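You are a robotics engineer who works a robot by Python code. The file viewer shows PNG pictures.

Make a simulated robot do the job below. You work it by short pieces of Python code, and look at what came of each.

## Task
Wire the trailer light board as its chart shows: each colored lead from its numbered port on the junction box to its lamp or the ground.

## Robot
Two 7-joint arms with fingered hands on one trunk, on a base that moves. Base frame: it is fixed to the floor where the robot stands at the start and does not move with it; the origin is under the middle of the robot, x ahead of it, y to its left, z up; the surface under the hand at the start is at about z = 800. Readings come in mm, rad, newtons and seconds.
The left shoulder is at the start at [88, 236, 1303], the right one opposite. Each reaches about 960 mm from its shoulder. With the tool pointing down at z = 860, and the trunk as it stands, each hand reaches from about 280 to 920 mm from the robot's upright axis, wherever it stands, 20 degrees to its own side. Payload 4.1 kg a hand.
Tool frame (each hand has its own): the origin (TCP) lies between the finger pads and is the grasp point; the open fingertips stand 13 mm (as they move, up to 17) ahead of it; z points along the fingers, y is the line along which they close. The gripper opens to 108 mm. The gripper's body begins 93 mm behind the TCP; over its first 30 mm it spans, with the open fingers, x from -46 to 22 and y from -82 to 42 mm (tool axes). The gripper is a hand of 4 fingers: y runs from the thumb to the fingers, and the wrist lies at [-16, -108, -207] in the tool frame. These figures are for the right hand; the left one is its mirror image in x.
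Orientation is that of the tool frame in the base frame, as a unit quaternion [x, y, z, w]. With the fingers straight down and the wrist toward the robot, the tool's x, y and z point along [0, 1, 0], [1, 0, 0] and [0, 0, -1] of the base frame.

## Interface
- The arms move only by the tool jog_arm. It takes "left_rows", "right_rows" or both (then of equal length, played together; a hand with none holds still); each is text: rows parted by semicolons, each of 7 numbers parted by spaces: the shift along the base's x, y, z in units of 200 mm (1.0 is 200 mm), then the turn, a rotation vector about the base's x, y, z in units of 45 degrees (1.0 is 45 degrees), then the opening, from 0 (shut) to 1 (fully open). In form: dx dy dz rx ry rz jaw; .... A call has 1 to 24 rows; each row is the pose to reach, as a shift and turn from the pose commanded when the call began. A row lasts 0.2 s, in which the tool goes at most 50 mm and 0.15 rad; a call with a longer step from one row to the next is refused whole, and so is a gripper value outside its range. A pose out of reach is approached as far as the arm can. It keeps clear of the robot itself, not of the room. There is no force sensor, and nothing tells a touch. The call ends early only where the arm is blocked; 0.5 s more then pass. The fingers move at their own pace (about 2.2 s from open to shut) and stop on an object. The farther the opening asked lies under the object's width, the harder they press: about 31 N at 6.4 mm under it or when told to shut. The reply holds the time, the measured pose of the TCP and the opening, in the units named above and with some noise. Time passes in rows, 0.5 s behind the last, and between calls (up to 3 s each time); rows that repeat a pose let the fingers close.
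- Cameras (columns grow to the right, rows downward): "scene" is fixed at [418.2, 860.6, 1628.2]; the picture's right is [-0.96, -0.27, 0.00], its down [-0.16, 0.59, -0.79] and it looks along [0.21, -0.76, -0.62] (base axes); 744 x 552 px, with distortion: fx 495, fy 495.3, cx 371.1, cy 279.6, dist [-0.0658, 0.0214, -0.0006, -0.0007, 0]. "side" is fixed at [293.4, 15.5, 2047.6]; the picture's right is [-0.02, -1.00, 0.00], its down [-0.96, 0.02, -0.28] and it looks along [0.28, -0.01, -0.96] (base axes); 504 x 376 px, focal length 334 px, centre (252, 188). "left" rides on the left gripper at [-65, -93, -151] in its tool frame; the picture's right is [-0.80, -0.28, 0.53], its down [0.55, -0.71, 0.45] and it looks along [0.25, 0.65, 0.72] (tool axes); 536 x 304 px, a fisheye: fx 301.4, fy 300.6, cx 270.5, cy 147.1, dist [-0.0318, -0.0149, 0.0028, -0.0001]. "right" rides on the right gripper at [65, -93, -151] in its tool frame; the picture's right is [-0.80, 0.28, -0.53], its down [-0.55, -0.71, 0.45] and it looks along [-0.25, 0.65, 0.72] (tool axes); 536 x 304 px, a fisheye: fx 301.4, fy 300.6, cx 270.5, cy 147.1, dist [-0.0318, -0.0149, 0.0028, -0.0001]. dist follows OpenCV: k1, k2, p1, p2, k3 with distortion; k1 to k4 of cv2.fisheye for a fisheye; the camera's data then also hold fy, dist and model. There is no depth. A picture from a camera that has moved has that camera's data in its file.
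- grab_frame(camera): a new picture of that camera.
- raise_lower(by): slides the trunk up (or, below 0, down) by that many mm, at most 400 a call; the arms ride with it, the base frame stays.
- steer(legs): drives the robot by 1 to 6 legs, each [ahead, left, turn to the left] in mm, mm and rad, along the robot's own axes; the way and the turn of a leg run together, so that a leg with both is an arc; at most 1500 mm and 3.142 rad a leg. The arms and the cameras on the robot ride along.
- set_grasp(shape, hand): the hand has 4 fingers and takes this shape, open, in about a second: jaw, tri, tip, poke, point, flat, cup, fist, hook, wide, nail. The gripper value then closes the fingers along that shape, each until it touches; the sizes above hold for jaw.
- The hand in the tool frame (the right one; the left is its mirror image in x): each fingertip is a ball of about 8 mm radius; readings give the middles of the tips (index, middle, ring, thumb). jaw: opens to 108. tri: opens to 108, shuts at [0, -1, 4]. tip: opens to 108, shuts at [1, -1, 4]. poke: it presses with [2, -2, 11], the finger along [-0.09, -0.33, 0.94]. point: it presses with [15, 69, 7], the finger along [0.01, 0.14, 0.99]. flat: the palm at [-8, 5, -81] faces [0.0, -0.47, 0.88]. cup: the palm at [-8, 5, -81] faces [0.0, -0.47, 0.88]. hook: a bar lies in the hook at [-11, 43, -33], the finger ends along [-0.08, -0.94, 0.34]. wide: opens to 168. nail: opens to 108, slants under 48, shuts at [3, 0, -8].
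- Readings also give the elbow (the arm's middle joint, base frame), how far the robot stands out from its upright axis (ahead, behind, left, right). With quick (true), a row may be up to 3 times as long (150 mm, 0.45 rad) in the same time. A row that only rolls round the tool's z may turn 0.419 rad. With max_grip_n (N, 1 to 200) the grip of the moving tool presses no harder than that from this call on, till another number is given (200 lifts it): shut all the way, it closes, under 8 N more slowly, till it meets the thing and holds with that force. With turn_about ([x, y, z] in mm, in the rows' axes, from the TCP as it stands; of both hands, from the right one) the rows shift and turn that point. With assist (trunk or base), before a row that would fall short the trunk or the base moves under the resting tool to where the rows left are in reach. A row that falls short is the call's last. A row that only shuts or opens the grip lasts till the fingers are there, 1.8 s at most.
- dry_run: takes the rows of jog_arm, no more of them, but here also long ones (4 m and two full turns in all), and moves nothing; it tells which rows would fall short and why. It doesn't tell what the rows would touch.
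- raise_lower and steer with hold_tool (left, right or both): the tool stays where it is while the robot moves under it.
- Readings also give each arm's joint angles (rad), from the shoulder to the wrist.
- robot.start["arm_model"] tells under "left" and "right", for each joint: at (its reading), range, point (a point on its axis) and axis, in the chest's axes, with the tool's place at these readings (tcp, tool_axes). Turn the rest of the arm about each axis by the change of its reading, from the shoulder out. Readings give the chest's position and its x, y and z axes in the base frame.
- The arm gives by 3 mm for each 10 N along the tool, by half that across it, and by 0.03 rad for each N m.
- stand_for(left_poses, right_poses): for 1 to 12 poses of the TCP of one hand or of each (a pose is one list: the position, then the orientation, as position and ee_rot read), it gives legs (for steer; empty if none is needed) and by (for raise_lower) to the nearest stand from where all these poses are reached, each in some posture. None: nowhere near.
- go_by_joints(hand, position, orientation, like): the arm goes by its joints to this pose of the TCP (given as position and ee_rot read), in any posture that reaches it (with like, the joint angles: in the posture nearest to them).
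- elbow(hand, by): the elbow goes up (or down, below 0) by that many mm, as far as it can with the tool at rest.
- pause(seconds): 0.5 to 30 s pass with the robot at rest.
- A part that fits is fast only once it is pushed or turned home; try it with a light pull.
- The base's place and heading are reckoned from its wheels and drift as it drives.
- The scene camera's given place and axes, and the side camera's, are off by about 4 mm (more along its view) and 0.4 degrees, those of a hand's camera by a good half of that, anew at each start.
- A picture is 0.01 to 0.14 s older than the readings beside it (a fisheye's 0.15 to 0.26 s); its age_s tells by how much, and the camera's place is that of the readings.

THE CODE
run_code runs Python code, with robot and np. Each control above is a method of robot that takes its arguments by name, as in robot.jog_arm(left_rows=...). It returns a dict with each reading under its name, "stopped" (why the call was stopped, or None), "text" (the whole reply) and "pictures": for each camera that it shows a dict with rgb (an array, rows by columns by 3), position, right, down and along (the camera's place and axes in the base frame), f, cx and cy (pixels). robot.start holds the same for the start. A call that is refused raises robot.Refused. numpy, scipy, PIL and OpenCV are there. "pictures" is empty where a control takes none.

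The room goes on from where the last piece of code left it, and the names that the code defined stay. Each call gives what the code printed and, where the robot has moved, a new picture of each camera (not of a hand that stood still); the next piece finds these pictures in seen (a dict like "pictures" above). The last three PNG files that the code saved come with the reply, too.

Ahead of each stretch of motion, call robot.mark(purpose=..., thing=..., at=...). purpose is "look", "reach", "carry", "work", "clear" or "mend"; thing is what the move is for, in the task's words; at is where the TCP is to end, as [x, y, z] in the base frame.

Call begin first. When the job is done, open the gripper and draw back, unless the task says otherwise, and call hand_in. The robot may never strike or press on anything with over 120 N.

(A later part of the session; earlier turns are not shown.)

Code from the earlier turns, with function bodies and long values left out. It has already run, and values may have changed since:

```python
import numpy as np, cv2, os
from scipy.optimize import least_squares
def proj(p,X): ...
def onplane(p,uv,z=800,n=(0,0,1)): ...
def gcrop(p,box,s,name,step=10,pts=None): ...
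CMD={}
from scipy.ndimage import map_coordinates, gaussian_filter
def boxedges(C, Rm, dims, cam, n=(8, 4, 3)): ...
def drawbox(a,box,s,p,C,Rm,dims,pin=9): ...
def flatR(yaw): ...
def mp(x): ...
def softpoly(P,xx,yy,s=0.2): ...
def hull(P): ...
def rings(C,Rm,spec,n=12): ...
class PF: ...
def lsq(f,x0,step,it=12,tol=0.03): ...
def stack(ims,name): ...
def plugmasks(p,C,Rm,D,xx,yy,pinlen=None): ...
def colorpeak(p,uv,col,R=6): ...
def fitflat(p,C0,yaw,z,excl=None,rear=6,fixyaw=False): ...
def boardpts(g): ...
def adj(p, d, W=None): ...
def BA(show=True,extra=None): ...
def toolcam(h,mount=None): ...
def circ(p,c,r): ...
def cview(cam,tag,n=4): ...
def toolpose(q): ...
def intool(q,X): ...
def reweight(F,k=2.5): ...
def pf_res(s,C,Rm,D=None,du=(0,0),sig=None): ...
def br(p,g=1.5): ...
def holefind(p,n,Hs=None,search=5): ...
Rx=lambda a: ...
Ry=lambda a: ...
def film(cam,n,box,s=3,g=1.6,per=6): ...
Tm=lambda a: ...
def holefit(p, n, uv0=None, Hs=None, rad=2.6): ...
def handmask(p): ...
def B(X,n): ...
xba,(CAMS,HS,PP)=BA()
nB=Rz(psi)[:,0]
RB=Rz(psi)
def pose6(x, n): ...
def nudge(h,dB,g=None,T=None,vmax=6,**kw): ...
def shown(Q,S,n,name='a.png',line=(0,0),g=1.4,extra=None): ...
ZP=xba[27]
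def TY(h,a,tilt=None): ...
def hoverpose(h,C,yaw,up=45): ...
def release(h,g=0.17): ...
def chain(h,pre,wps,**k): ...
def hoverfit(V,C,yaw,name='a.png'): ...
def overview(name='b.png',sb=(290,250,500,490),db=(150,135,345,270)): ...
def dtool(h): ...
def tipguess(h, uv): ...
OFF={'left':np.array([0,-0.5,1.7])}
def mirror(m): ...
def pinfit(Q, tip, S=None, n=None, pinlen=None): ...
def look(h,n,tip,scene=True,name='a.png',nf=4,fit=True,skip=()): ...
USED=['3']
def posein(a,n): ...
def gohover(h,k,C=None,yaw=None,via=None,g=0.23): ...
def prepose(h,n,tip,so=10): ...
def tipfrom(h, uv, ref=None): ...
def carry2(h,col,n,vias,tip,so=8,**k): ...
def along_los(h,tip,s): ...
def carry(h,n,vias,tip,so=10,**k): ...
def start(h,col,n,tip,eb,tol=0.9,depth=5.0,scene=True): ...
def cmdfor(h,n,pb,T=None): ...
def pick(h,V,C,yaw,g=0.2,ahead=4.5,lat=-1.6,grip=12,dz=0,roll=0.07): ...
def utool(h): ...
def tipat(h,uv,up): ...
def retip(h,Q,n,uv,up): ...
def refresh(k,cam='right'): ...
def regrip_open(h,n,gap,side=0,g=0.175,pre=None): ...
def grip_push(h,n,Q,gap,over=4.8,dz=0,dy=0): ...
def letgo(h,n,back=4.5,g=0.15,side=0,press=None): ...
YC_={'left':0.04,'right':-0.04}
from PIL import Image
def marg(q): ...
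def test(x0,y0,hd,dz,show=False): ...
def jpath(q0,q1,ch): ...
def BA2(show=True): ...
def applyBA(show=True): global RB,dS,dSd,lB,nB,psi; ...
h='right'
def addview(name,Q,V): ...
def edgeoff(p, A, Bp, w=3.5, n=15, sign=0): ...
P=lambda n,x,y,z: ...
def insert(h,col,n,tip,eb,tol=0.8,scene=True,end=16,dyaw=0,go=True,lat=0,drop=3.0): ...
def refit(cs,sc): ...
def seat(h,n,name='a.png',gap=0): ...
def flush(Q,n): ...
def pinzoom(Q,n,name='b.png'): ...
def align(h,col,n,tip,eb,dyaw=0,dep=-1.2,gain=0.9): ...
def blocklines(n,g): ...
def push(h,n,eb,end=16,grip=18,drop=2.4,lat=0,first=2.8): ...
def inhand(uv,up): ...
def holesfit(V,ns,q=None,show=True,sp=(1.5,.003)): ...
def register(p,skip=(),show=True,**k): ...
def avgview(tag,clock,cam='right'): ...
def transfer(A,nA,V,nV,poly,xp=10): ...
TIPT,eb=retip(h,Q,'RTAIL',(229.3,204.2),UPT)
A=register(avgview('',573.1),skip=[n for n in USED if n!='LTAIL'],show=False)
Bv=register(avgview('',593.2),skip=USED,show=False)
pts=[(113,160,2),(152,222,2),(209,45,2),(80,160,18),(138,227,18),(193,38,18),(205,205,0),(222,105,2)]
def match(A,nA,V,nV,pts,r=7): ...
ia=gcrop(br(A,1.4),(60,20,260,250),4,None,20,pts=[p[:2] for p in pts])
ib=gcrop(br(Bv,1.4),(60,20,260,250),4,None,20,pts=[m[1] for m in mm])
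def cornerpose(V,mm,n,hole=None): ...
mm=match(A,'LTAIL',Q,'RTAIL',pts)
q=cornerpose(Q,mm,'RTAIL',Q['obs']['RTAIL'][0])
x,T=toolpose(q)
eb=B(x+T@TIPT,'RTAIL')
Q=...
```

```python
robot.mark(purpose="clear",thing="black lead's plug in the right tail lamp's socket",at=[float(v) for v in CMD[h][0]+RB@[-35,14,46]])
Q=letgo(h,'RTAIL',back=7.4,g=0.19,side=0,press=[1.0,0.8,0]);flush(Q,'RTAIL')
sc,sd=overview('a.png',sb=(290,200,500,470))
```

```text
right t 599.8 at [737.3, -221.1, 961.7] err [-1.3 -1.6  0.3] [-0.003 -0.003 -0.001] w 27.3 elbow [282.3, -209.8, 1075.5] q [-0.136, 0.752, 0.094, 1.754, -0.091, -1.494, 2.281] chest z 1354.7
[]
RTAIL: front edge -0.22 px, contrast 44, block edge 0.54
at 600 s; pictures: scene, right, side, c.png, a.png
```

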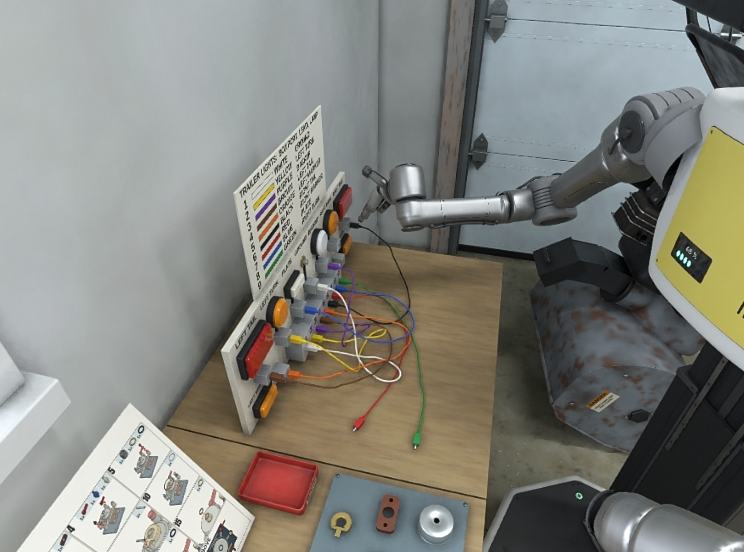

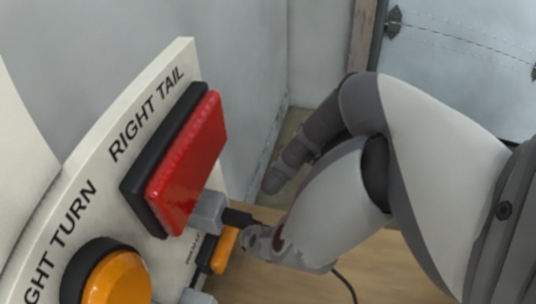

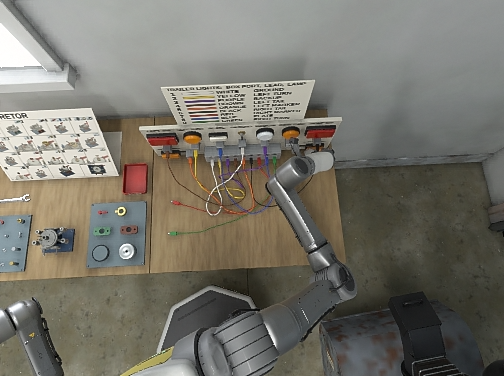

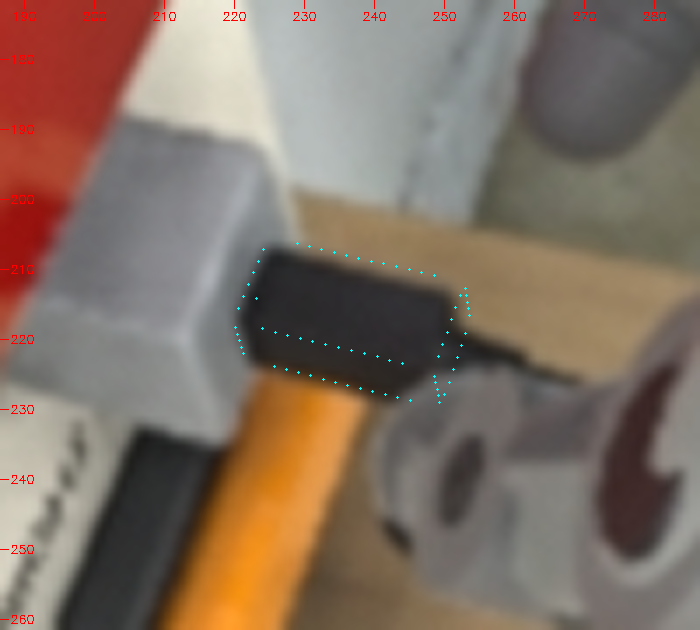

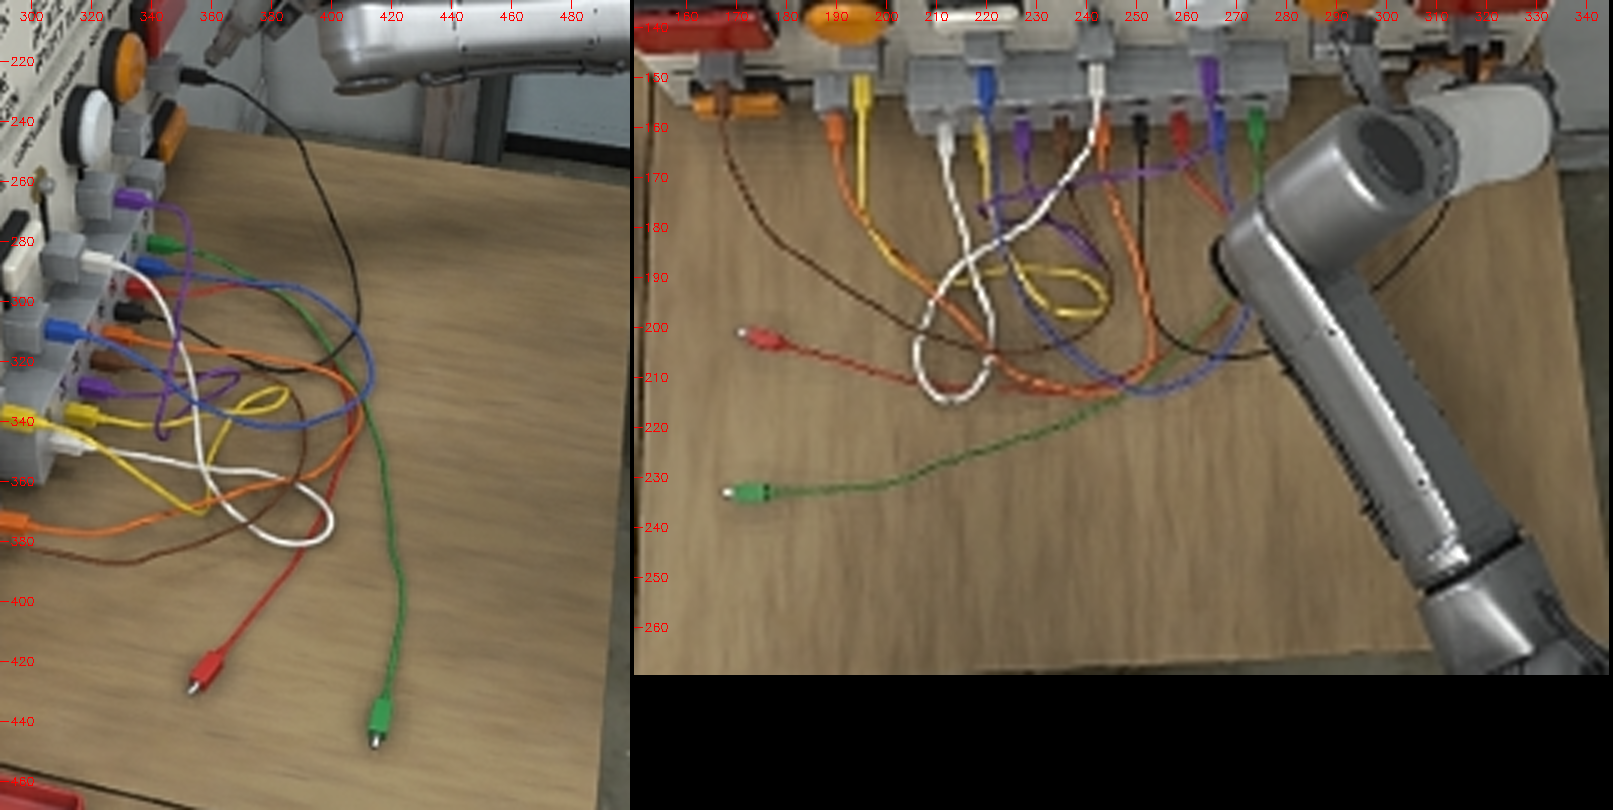

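```python
PP['green','L']=onplane(sc,(416.3,439.5),ZP+2);refit(['red','green'],sc)
out=gohover(h,('red','L'),via=[((660,-110,1000),TY(h,0.2),0.22),((580,150,985),TY(h,0.8),0.2),((560,280,910),TY(h,1.15),0.19)],g=0.185)
if out: VH,Cg,yg=out
```

```text
red [598.7 302.5 806.2] 1.23 4.6
green [481.7 310.4 806.2] 1.54 5.7
right t 604.0 at [569.8, 288.6, 852.5] err [-0.6 -0.7  1. ] [-0.007  0.005  0.001] w 18.5 elbow [291.6, -108.3, 1013.4] q [0.028, 0.539, -0.805, 1.906, -0.408, -1.134, 2.091] chest z 1353.0
plug [598.8 301.  806.2] yaw 1.219 rms 2.89 hand-cmd [-1.9 -0.1  0.1]
at 604 s; pictures: scene, right, side, a.png
```

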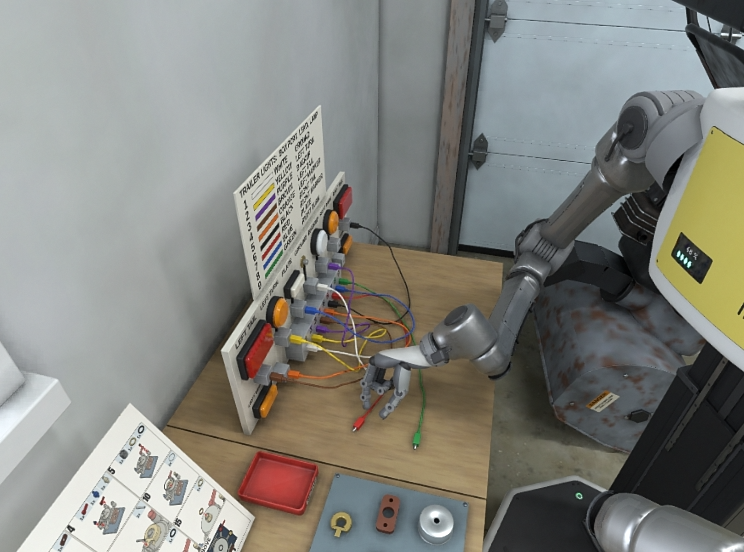

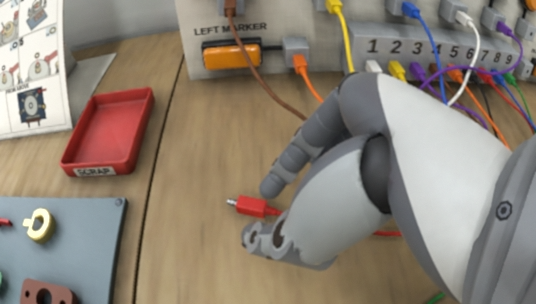

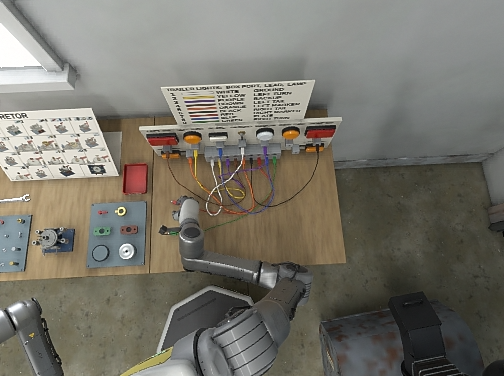

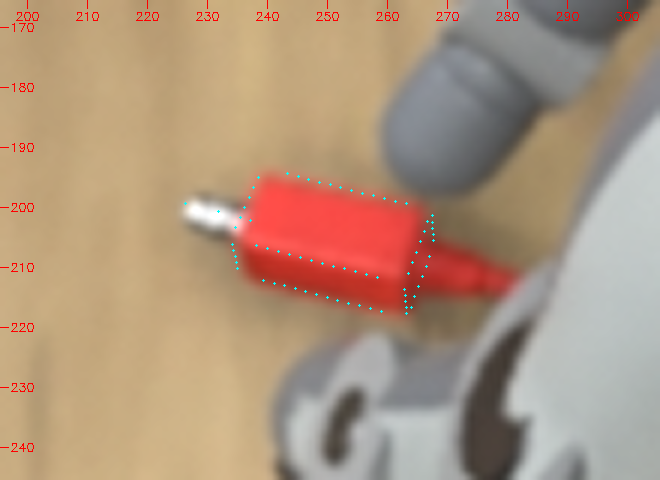

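```python
VG=pick(h,VH,Cg,yg,ahead=6,dz=0.2,lat=-0.5,g=0.185)
```

```text
right t 607.1 at [600.3, 296.2, 812.5] err [1.8 1.1 1.6] [-0.001 -0.002  0.   ] w 8.4 elbow [299.5, -87.9, 1010.4] q [0.075, 0.506, -0.775, 1.742, -0.335, -1.028, 2.122] chest z 1353.3
[[0.9, 9.4, 3.8], [-9.5, -4.1, -58.4], [-26.7, -7.1, -65.8], [0.5, -12.6, 2.8]] hand z 812.7
at 607 s; pictures: scene, right, side, a.png
```

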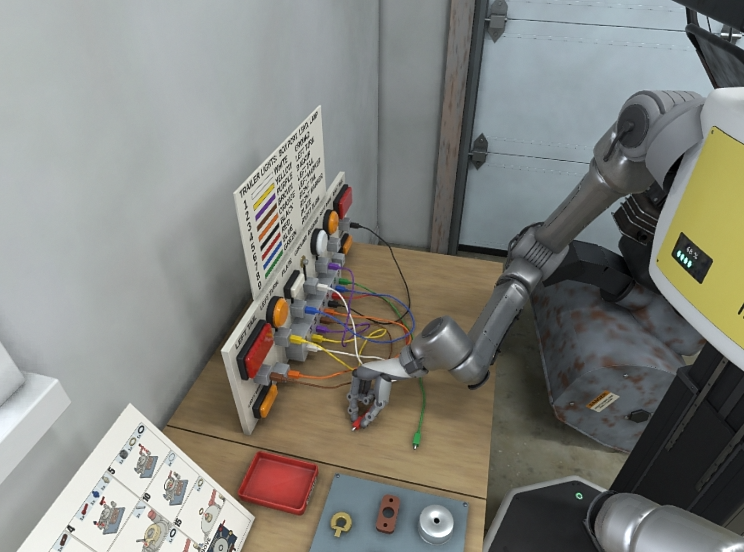

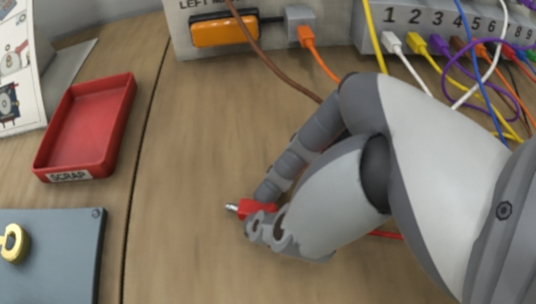

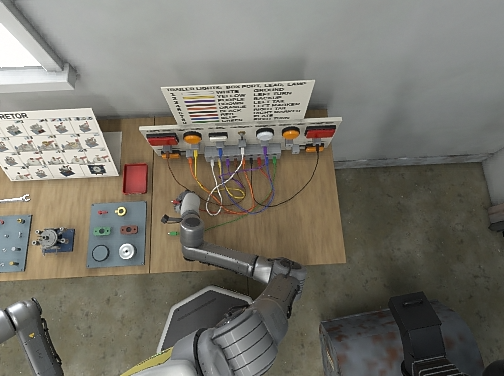

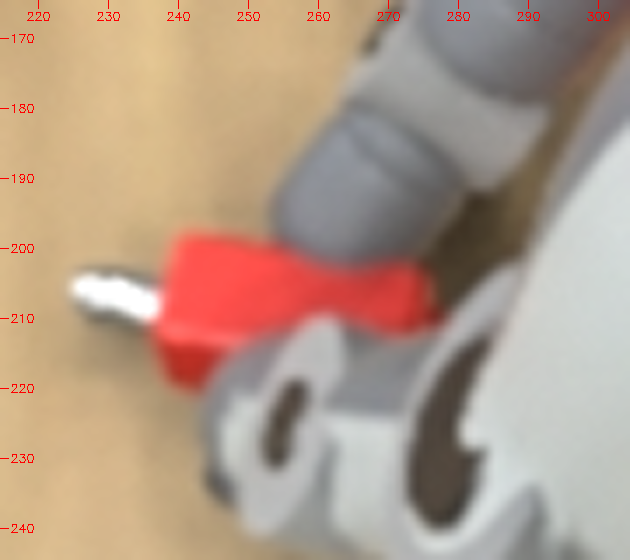

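```python
UPT=-6.8;TIPT=inhand((224.6,205.6),UPT)
YC_['right']=-0.05;OFF['right']=np.array([-1.2,2.2,-0.2])
out=carry2(h,'red','RMARK',[((555,285,868),1.15),((490,165,892),0.9),((485,15,912),0.5),((565,-115,935),0.1),((660,-160,922),-0.02),((712,-165,868),-0.027)],TIPT,so=6,vmax=36)
if out: Q,_,eb=out;pinzoom(Q,'RMARK');print(Q['lines'])
```

```text
tip [19.1 -2.2 21.7] in-hand yaw 0.023
24 every row is in reach
right t 613.0 at [746.1, -166.2, 845.1] err [ 1.  -0.1 -1.6] [-0.003  0.002  0.003] w 8.4 elbow [300.2, -168.6, 1050.6] q [-0.042, 0.672, -0.155, 1.478, -0.209, -1.358, 2.525] chest z 1352.4
holes ['RMARK', 'RTURN'] d [-0.1  0.2 -1.4] hand-cmd [-0.3  1.4 -1.5] [-2.  1.  5.] rigid tip [-5.09 -0.64 -1.35]
['RMARK', 'RMARK', 'RTURN', 'RTAIL']
at 614 s; pictures: scene, right, side, a.png, b.png
```

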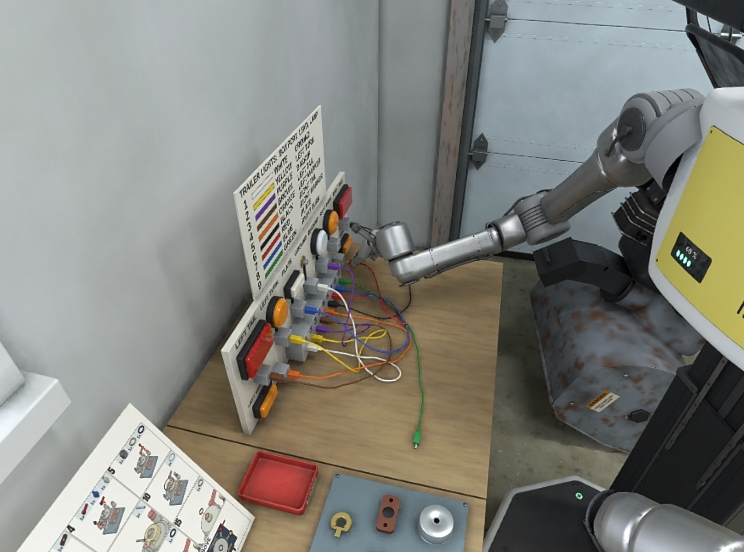

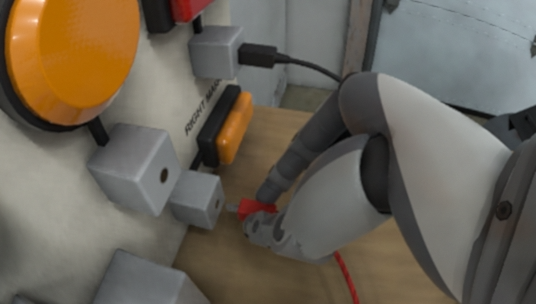

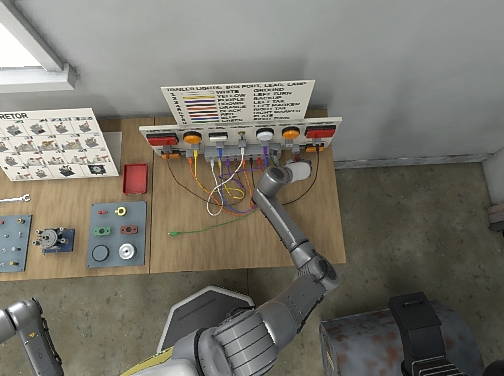

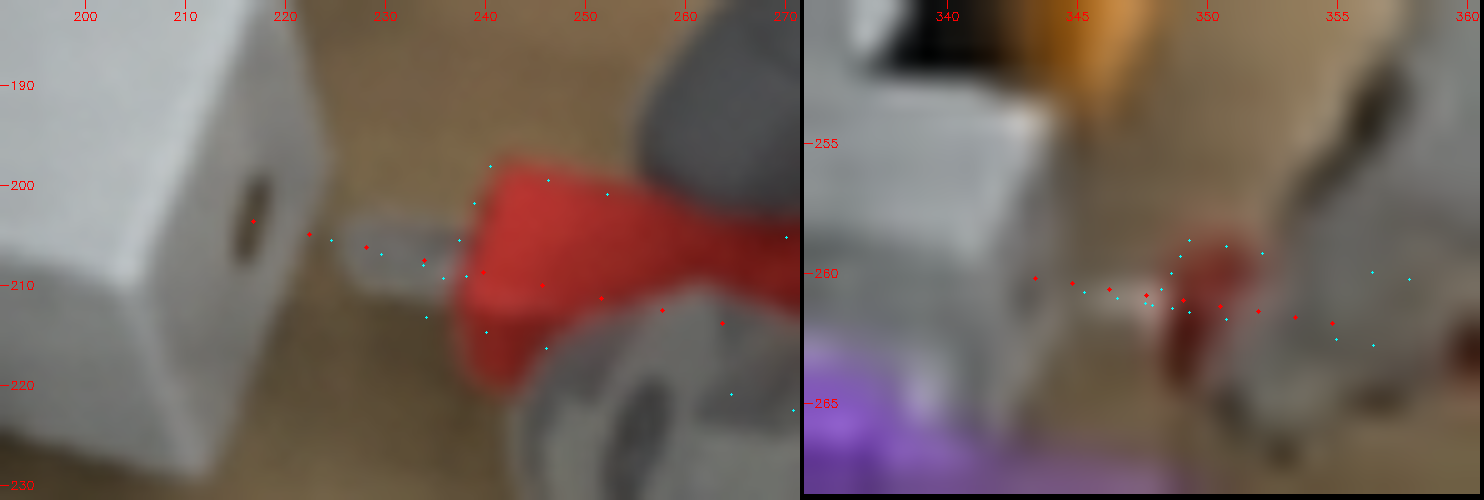

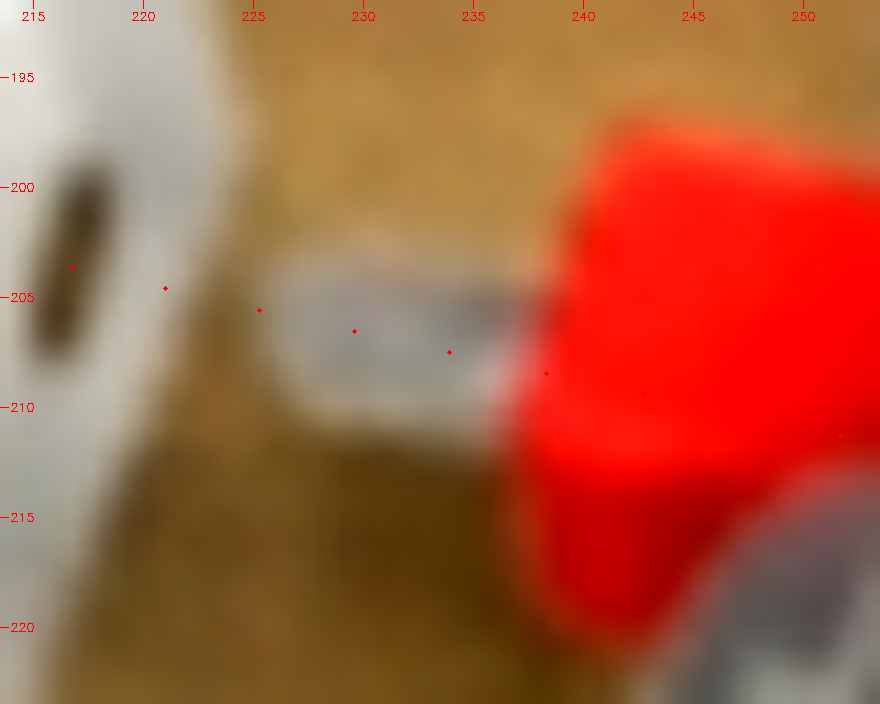

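```python
TIPT,eb=retip(h,Q,'RMARK',(225.0,206.0),UPT)
Q,eb=align(h,'red','RMARK',TIPT,eb,gain=0.95,dep=-3.0);pinzoom(Q,'RMARK');print(Q['lines'])
if np.hypot(*eb[1:])<1.5 and 'RMARK' in Q['obs']: Q=push(h,'RMARK',eb,end=17,drop=2.4)
```

```text
tip [18.8 -2.4 21.5] [-5.45 -0.41 -1.35]
right t 614.8 at [747.4, -165.6, 846.8] err [-0.1  0.1 -1.2] [-0.003  0.002  0.003] w 8.4 elbow [301.9, -164.5, 1048.4] q [-0.037, 0.672, -0.155, 1.477, -0.208, -1.361, 2.524] chest z 1352.4
holes ['RMARK', 'RTURN'] d [ 1.8  0.5 -1. ] hand-cmd [-2.1  1.2 -2.7] [-4.  3.  6.] rigid tip [-4.83 -0.27 -1.28]
across the line of sight 0.41 along -1.25
['RMARK', 'RMARK', 'RTAIL']
right t 616.3 at [754.8, -165.8, 849.7] err [-0.3 -0.6  0.8] [-0.003  0.002  0.003] w 8.6 elbow [307.0, -161.4, 1053.2] q [-0.019, 0.675, -0.154, 1.459, -0.201, -1.358, 2.513] chest z 1354.1
right t 618.2 at [763.7, -165.2, 848.2] err [-5.6 -0.3  1.4] [-0.003  0.003  0.003] w 6.9 elbow [317.0, -160.6, 1051.0] q [0.01, 0.672, -0.157, 1.415, -0.197, -1.344, 2.506] chest z 1354.1
[[1.6, 9.1, 4.2], [-9.1, -2.7, -63.6], [-28.2, -4.2, -71.2], [-1.0, -11.7, 3.0]]
holes ['RTURN'] hand-cmd [-7.3  1.3  0.8] tips [[-12.7, -10.3, 5.3], [-14.6, 10.6, 4.7]]
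front edge 0.51 px (home -0.3..-1), contrast 24, block edge 1.03 (0.77)
at 618 s; pictures: scene, right, side, b.png, a.png
```

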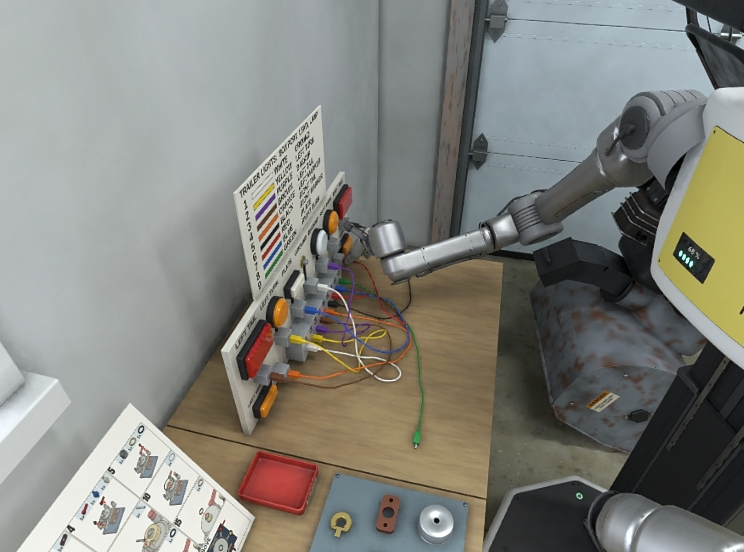

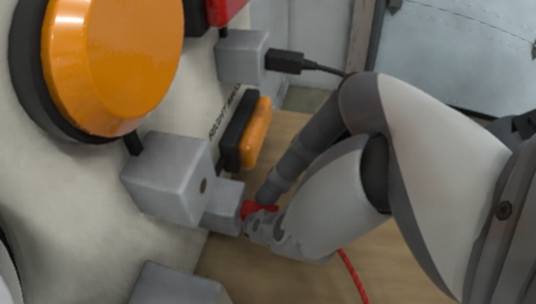

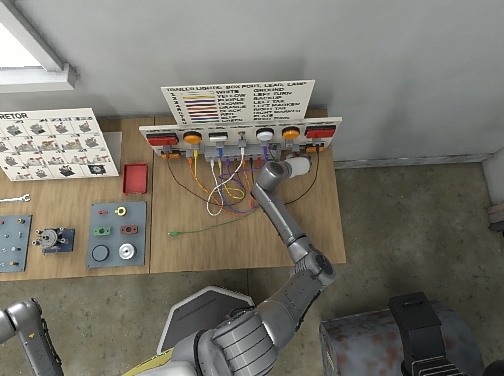

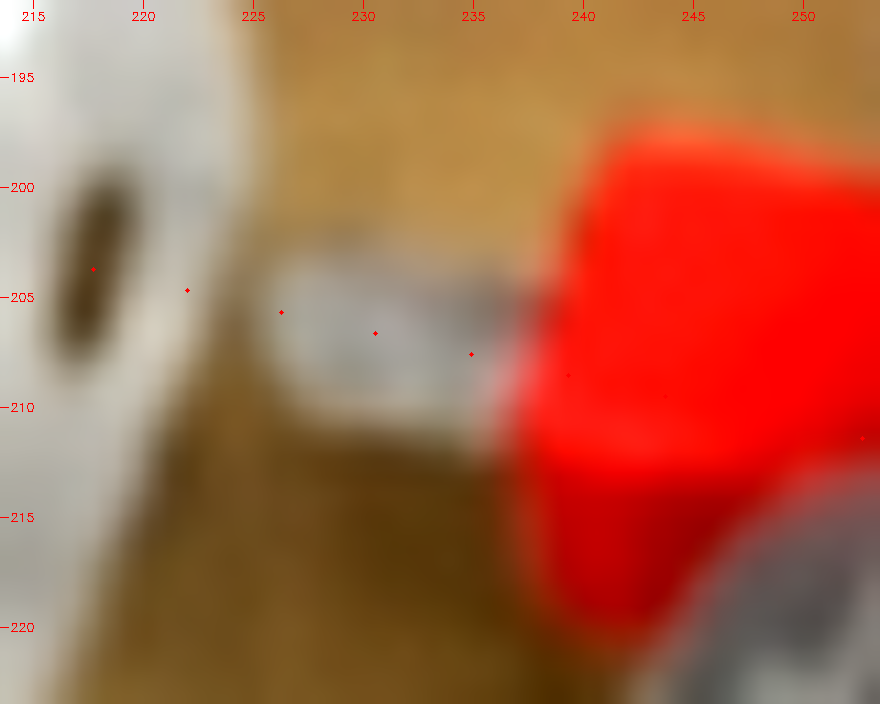

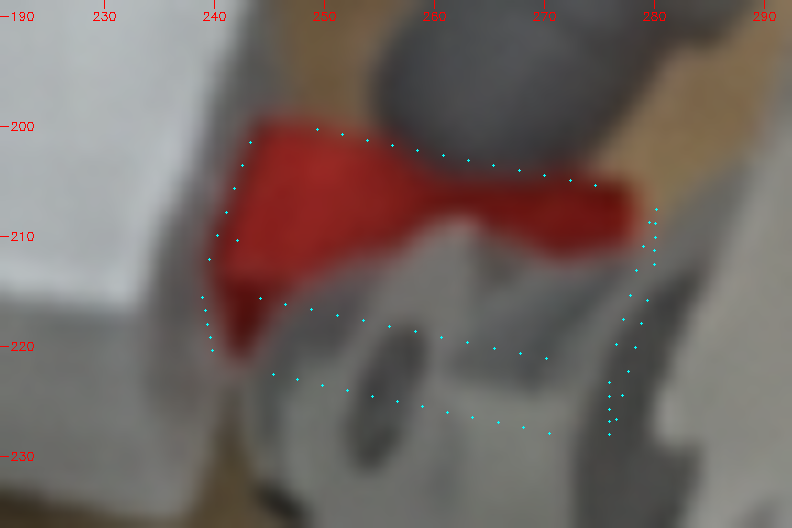

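```python
robot.mark(purpose="clear",thing="red lead's plug in the right marker's socket",at=[float(v) for v in CMD[h][0]+RB@[-34,14,45]])
Q=letgo(h,'RMARK',back=7.0,g=0.19,side=0,press=[0,0.2,-1.5]);flush(Q,'RMARK')
sc,sd=overview('a.png',sb=(290,200,500,470))
```

```text
right t 620.7 at [733.6, -150.5, 892.3] err [-1.4  1.   0.7] [-0.003 -0.     0.003] w 27.9 elbow [290.2, -175.6, 1055.2] q [-0.066, 0.688, -0.124, 1.656, -0.19, -1.504, 2.473] chest z 1353.6
['RTURN']
RMARK: front edge 0.31 px, contrast 29, block edge 0.60
at 621 s; pictures: scene, right, side, c.png, a.png
```

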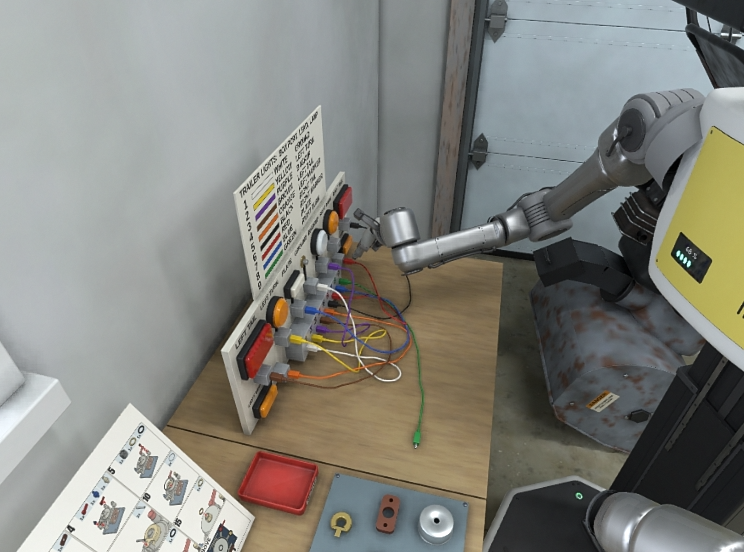

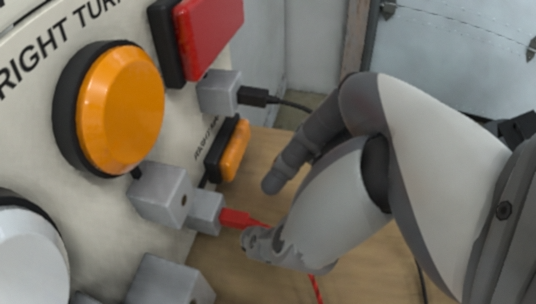

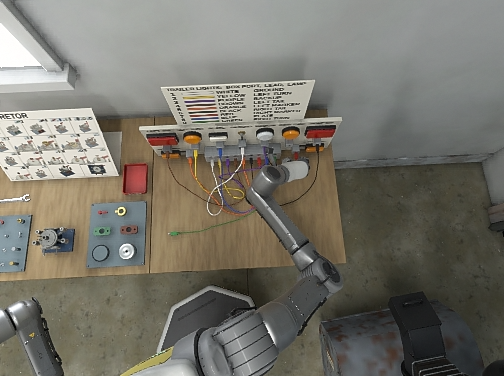

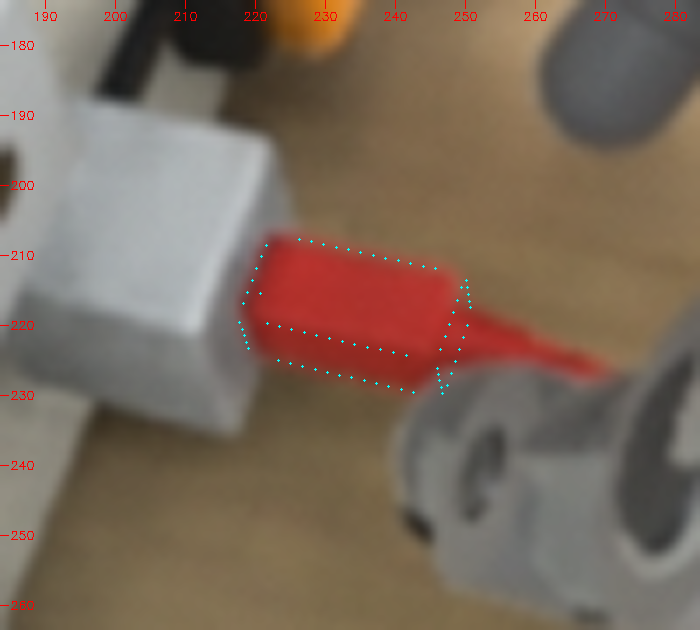

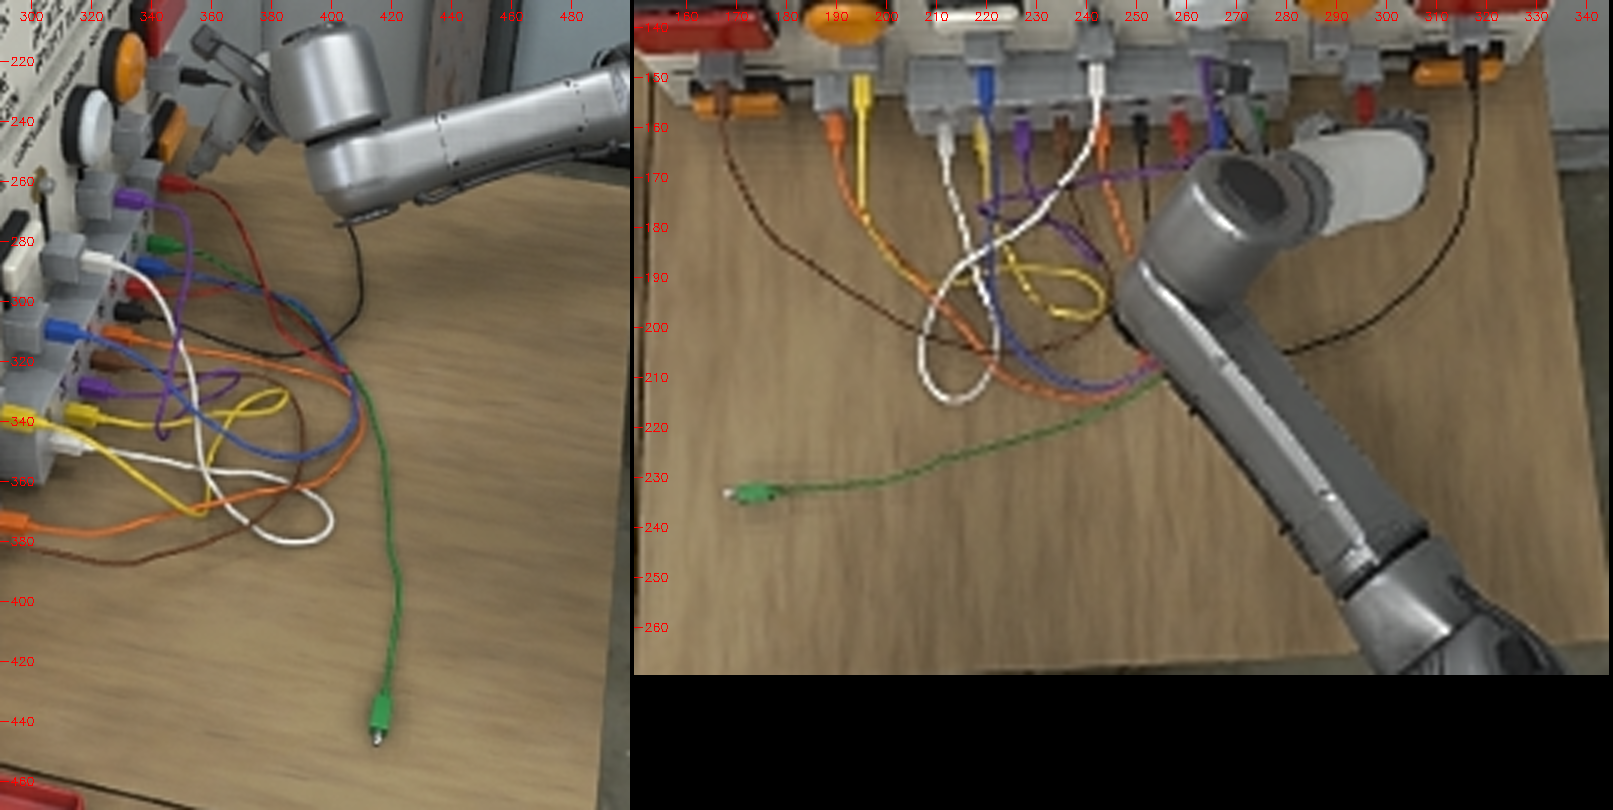

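```python
refit(['green'],sc)
out=gohover(h,('green','L'),via=[((690,-130,965),TY(h,0.1),0.22),((570,80,980),TY(h,0.8),0.2),((470,260,910),TY(h,1.4),0.19)],g=0.185)
if out: VH,Cg,yg=out
```

```text
green [481.6 307.7 806.2] 1.6 4.9
right t 625.0 at [462.1, 284.9, 851.4] err [ 2.  -0.3 -0.1] [-0.002 -0.002 -0.001] w 19.3 elbow [258.5, -171.7, 1042.3] q [-0.101, 0.681, -0.923, 2.061, -0.442, -0.908, 1.958] chest z 1353.3
plug [481.4 307.1 806.2] yaw 1.559 rms 2.72 hand-cmd [ 1.5  1.4 -0.6]
at 625 s; pictures: scene, right, side, a.png
```

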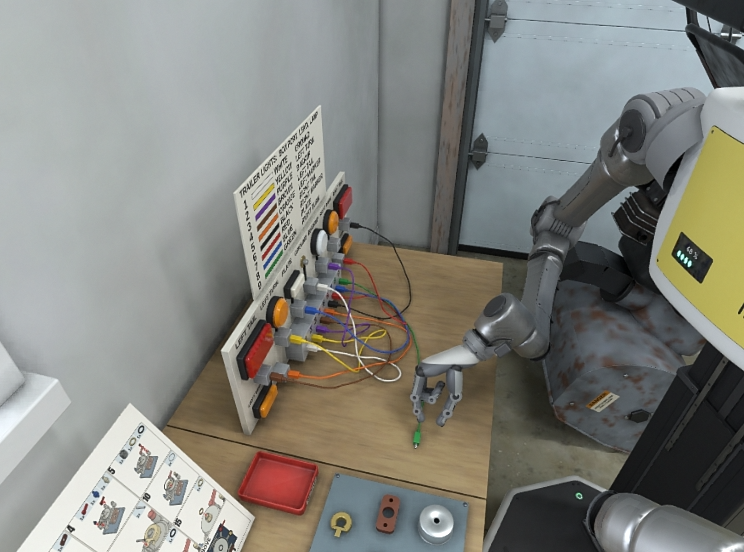

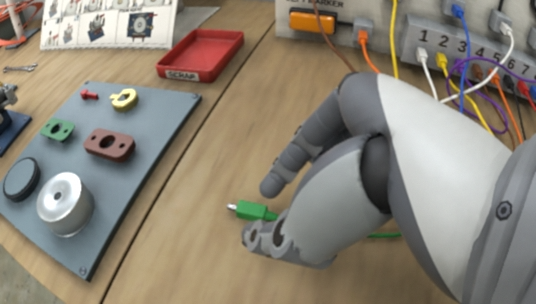

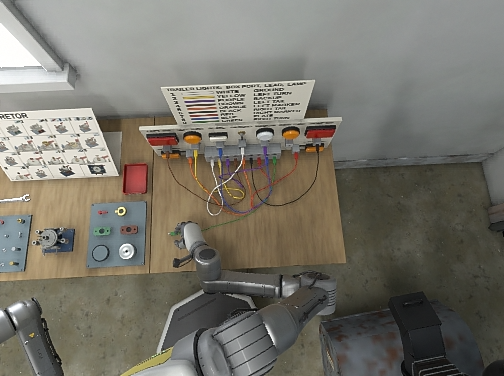

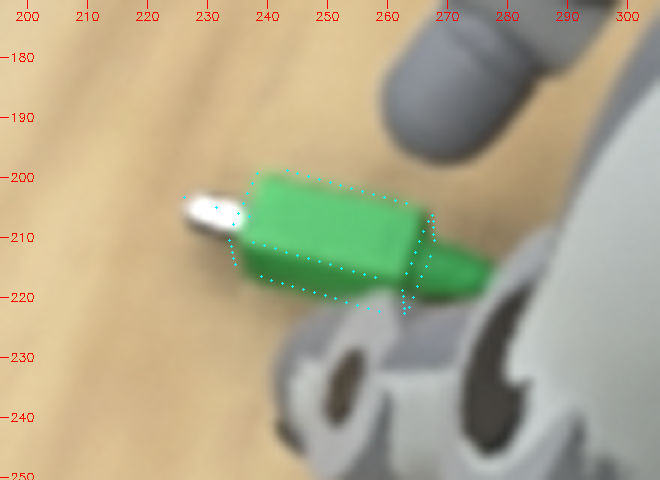

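```python
VG=pick(h,VH,Cg,yg,ahead=5.7,dz=0.2,lat=-0.5,g=0.185)
```

```text
right t 628.2 at [483.8, 302.3, 813.1] err [2.4 1.6 2.2] [ 0.    -0.005 -0.001] w 7.9 elbow [270.2, -146.7, 1025.9] q [-0.047, 0.613, -0.915, 1.925, -0.374, -0.888, 1.99] chest z 1352.0
[[1.3, 10.5, 3.5], [-9.4, -4.5, -59.2], [-26.8, -5.8, -68.4], [0.4, -10.9, 3.4]] hand z 813.4
at 628 s; pictures: scene, right, side, a.png
```

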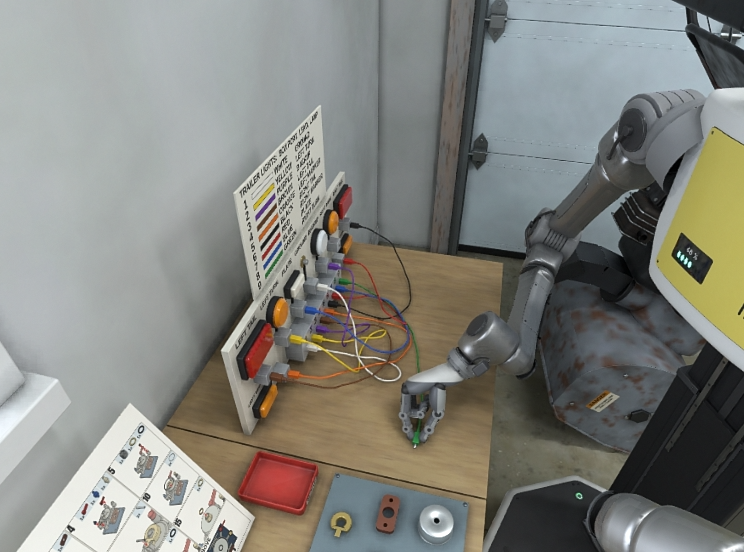

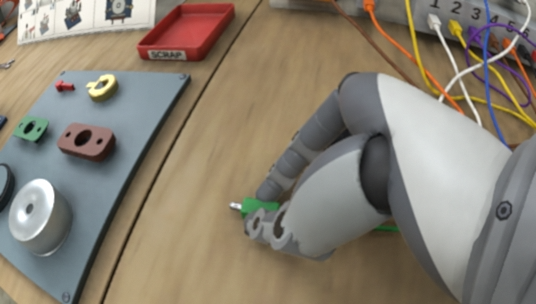

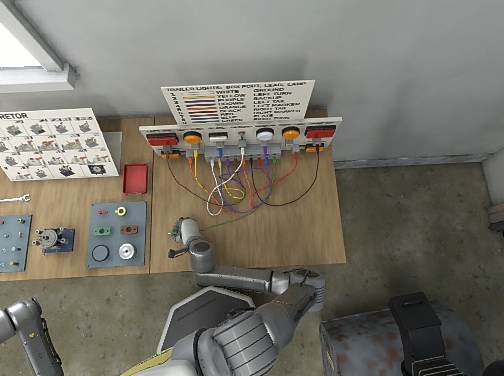

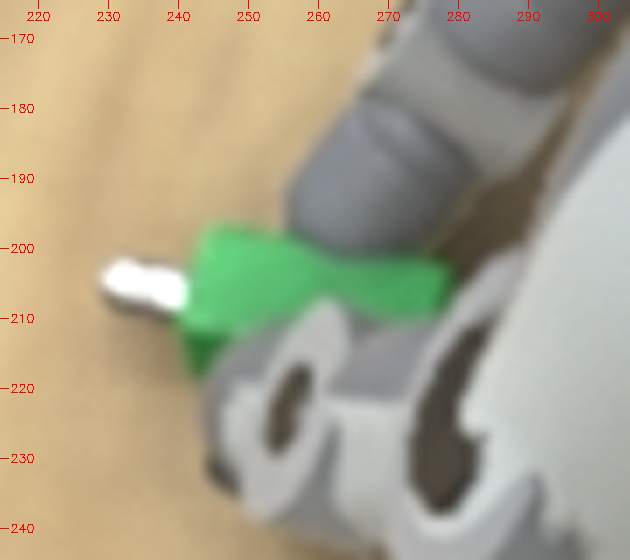

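```python
UPT=-7.1;TIPT=inhand((228.8,204.5),UPT)
YC_['right']=-0.035;OFF['right']=np.array([-1.2,1.9,-0.9])
out=carry2(h,'green','RTURN',[((472,270,875),1.4),((468,130,900),0.95),((495,-10,920),0.5),((575,-110,945),0.12),((670,-132,938),-0.01)],TIPT,so=5.5,vmax=36)
if out: Q,_,eb=out;pinzoom(Q,'RTURN');print(Q['lines'])
```

```text
tip [17.  -0.4 20.6] in-hand yaw 0.008
22 every row is in reach
right t 633.9 at [746.9, -129.9, 920.7] err [-0.2  1.3  1.2] [ 0.002 -0.003  0.005] w 8.3 elbow [309.3, -168.4, 1056.4] q [-0.019, 0.689, -0.117, 1.698, -0.176, -1.569, 2.429] chest z 1354.7
holes ['RTURN'] d [-0.2  0.7 -0.7] hand-cmd [-1.2  3.6  1.6] [ 4. -3.  5.] rigid tip [-5.46  1.86  2.59]
['RTURN', 'RTURN', 'RMARK', 'RTAIL', 'RTAIL']
at 634 s; pictures: scene, right, side, a.png, b.png
```

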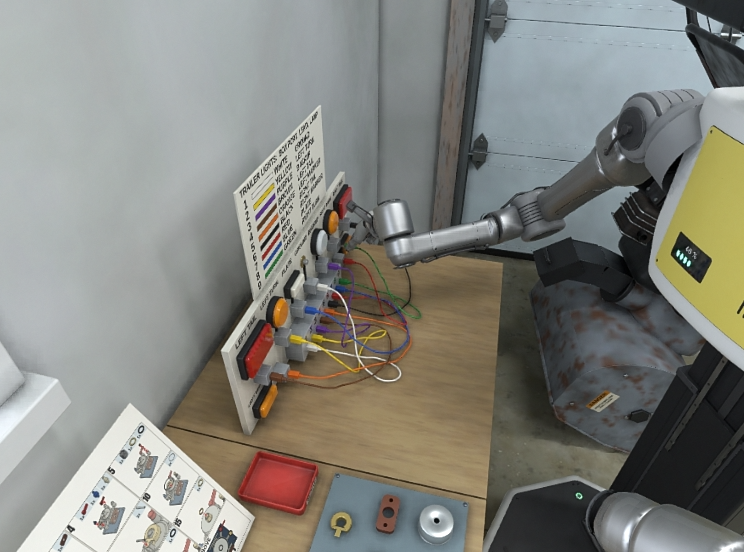

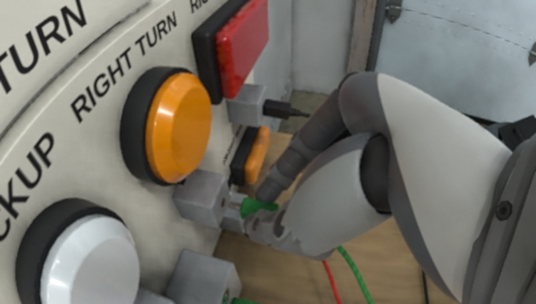

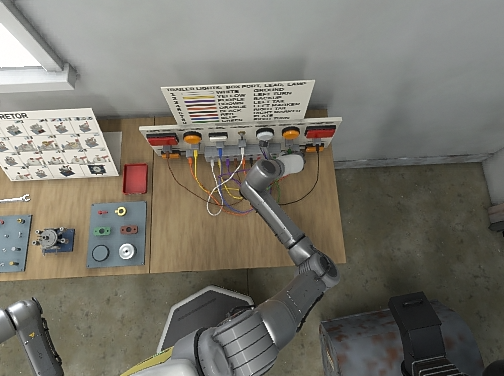

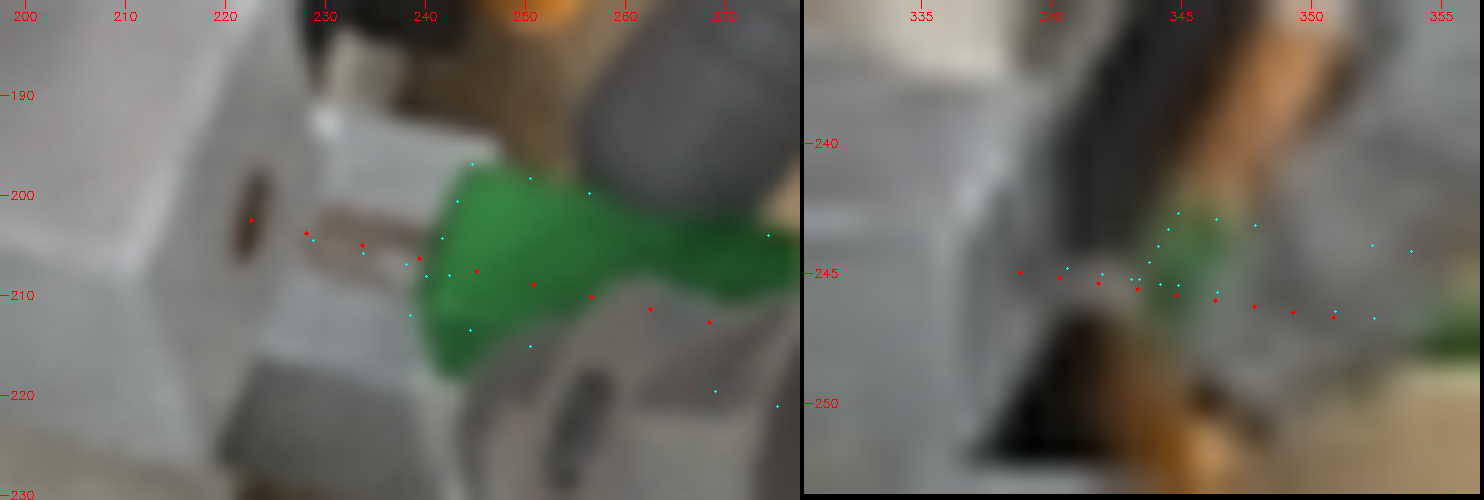

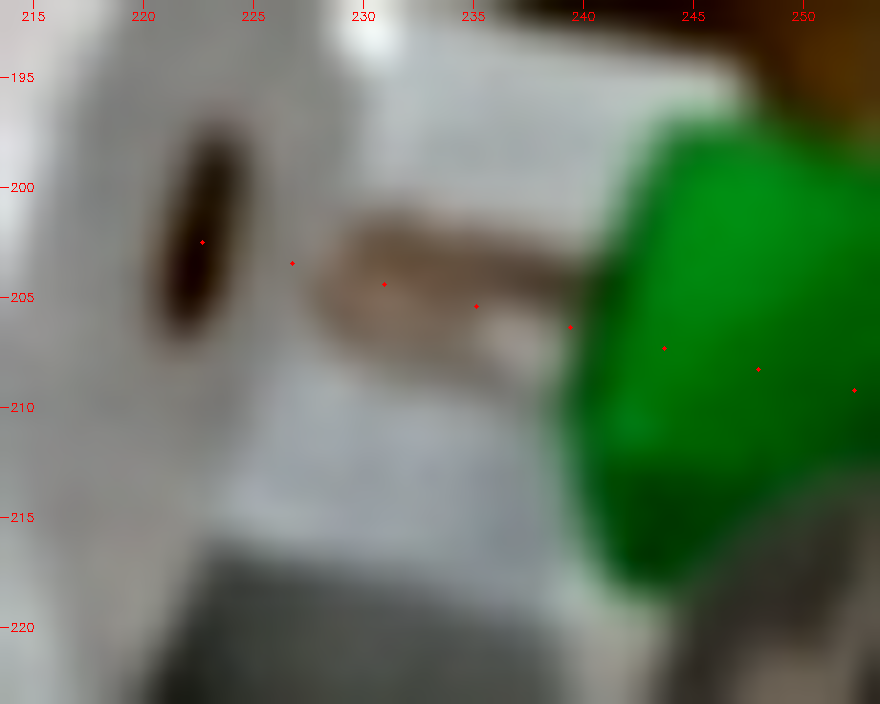

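```python
TIPT,eb=retip(h,Q,'RTURN',(228.0,204.1),UPT)
A2=register(avgview('',554.5),skip=[n for n in USED if n not in('LTURN',)],show=False)
pts2=[(122,125,22),(160,68,22),(140,175,22),(146,125,4),(170,180,4),(204,110,0),(208,205,0)]
def lampcheck(Q):
    mm=match(A2,'LTURN',Q,'RTURN',pts2,r=9);q=cornerpose(Q,mm,'RTURN',Q['obs']['RTURN'][0]);x,T=toolpose(q);e=B(x+T@TIPT,'RTURN');print('by lamp',e);return e
Q,eb=align(h,'green','RTURN',TIPT,np.array([eb[0],1.0,2.1]),gain=0.95,dep=-2.8);pinzoom(Q,'RTURN');print(Q['lines'])
```

```text
tip [17.6 -0.3 21. ] [-4.84  1.71  2.59]
right t 634.8 at [749.0, -131.4, 917.8] err [-0.2  0.7  0.3] [ 0.002 -0.003  0.005] w 8.0 elbow [311.5, -168.0, 1058.3] q [-0.017, 0.689, -0.117, 1.684, -0.176, -1.557, 2.431] chest z 1354.7
holes ['RTURN'] d [ 0.1 -0.6  0.1] hand-cmd [-1.2  1.4 -1. ] [ 4. -2.  5.] rigid tip [-2.82 -1.44 -2.05]
across the line of sight -0.23 along -2.5
['RTURN', 'RTURN', 'RMARK', 'RTAIL']
at 635 s; pictures: scene, side, a.png, b.png
```

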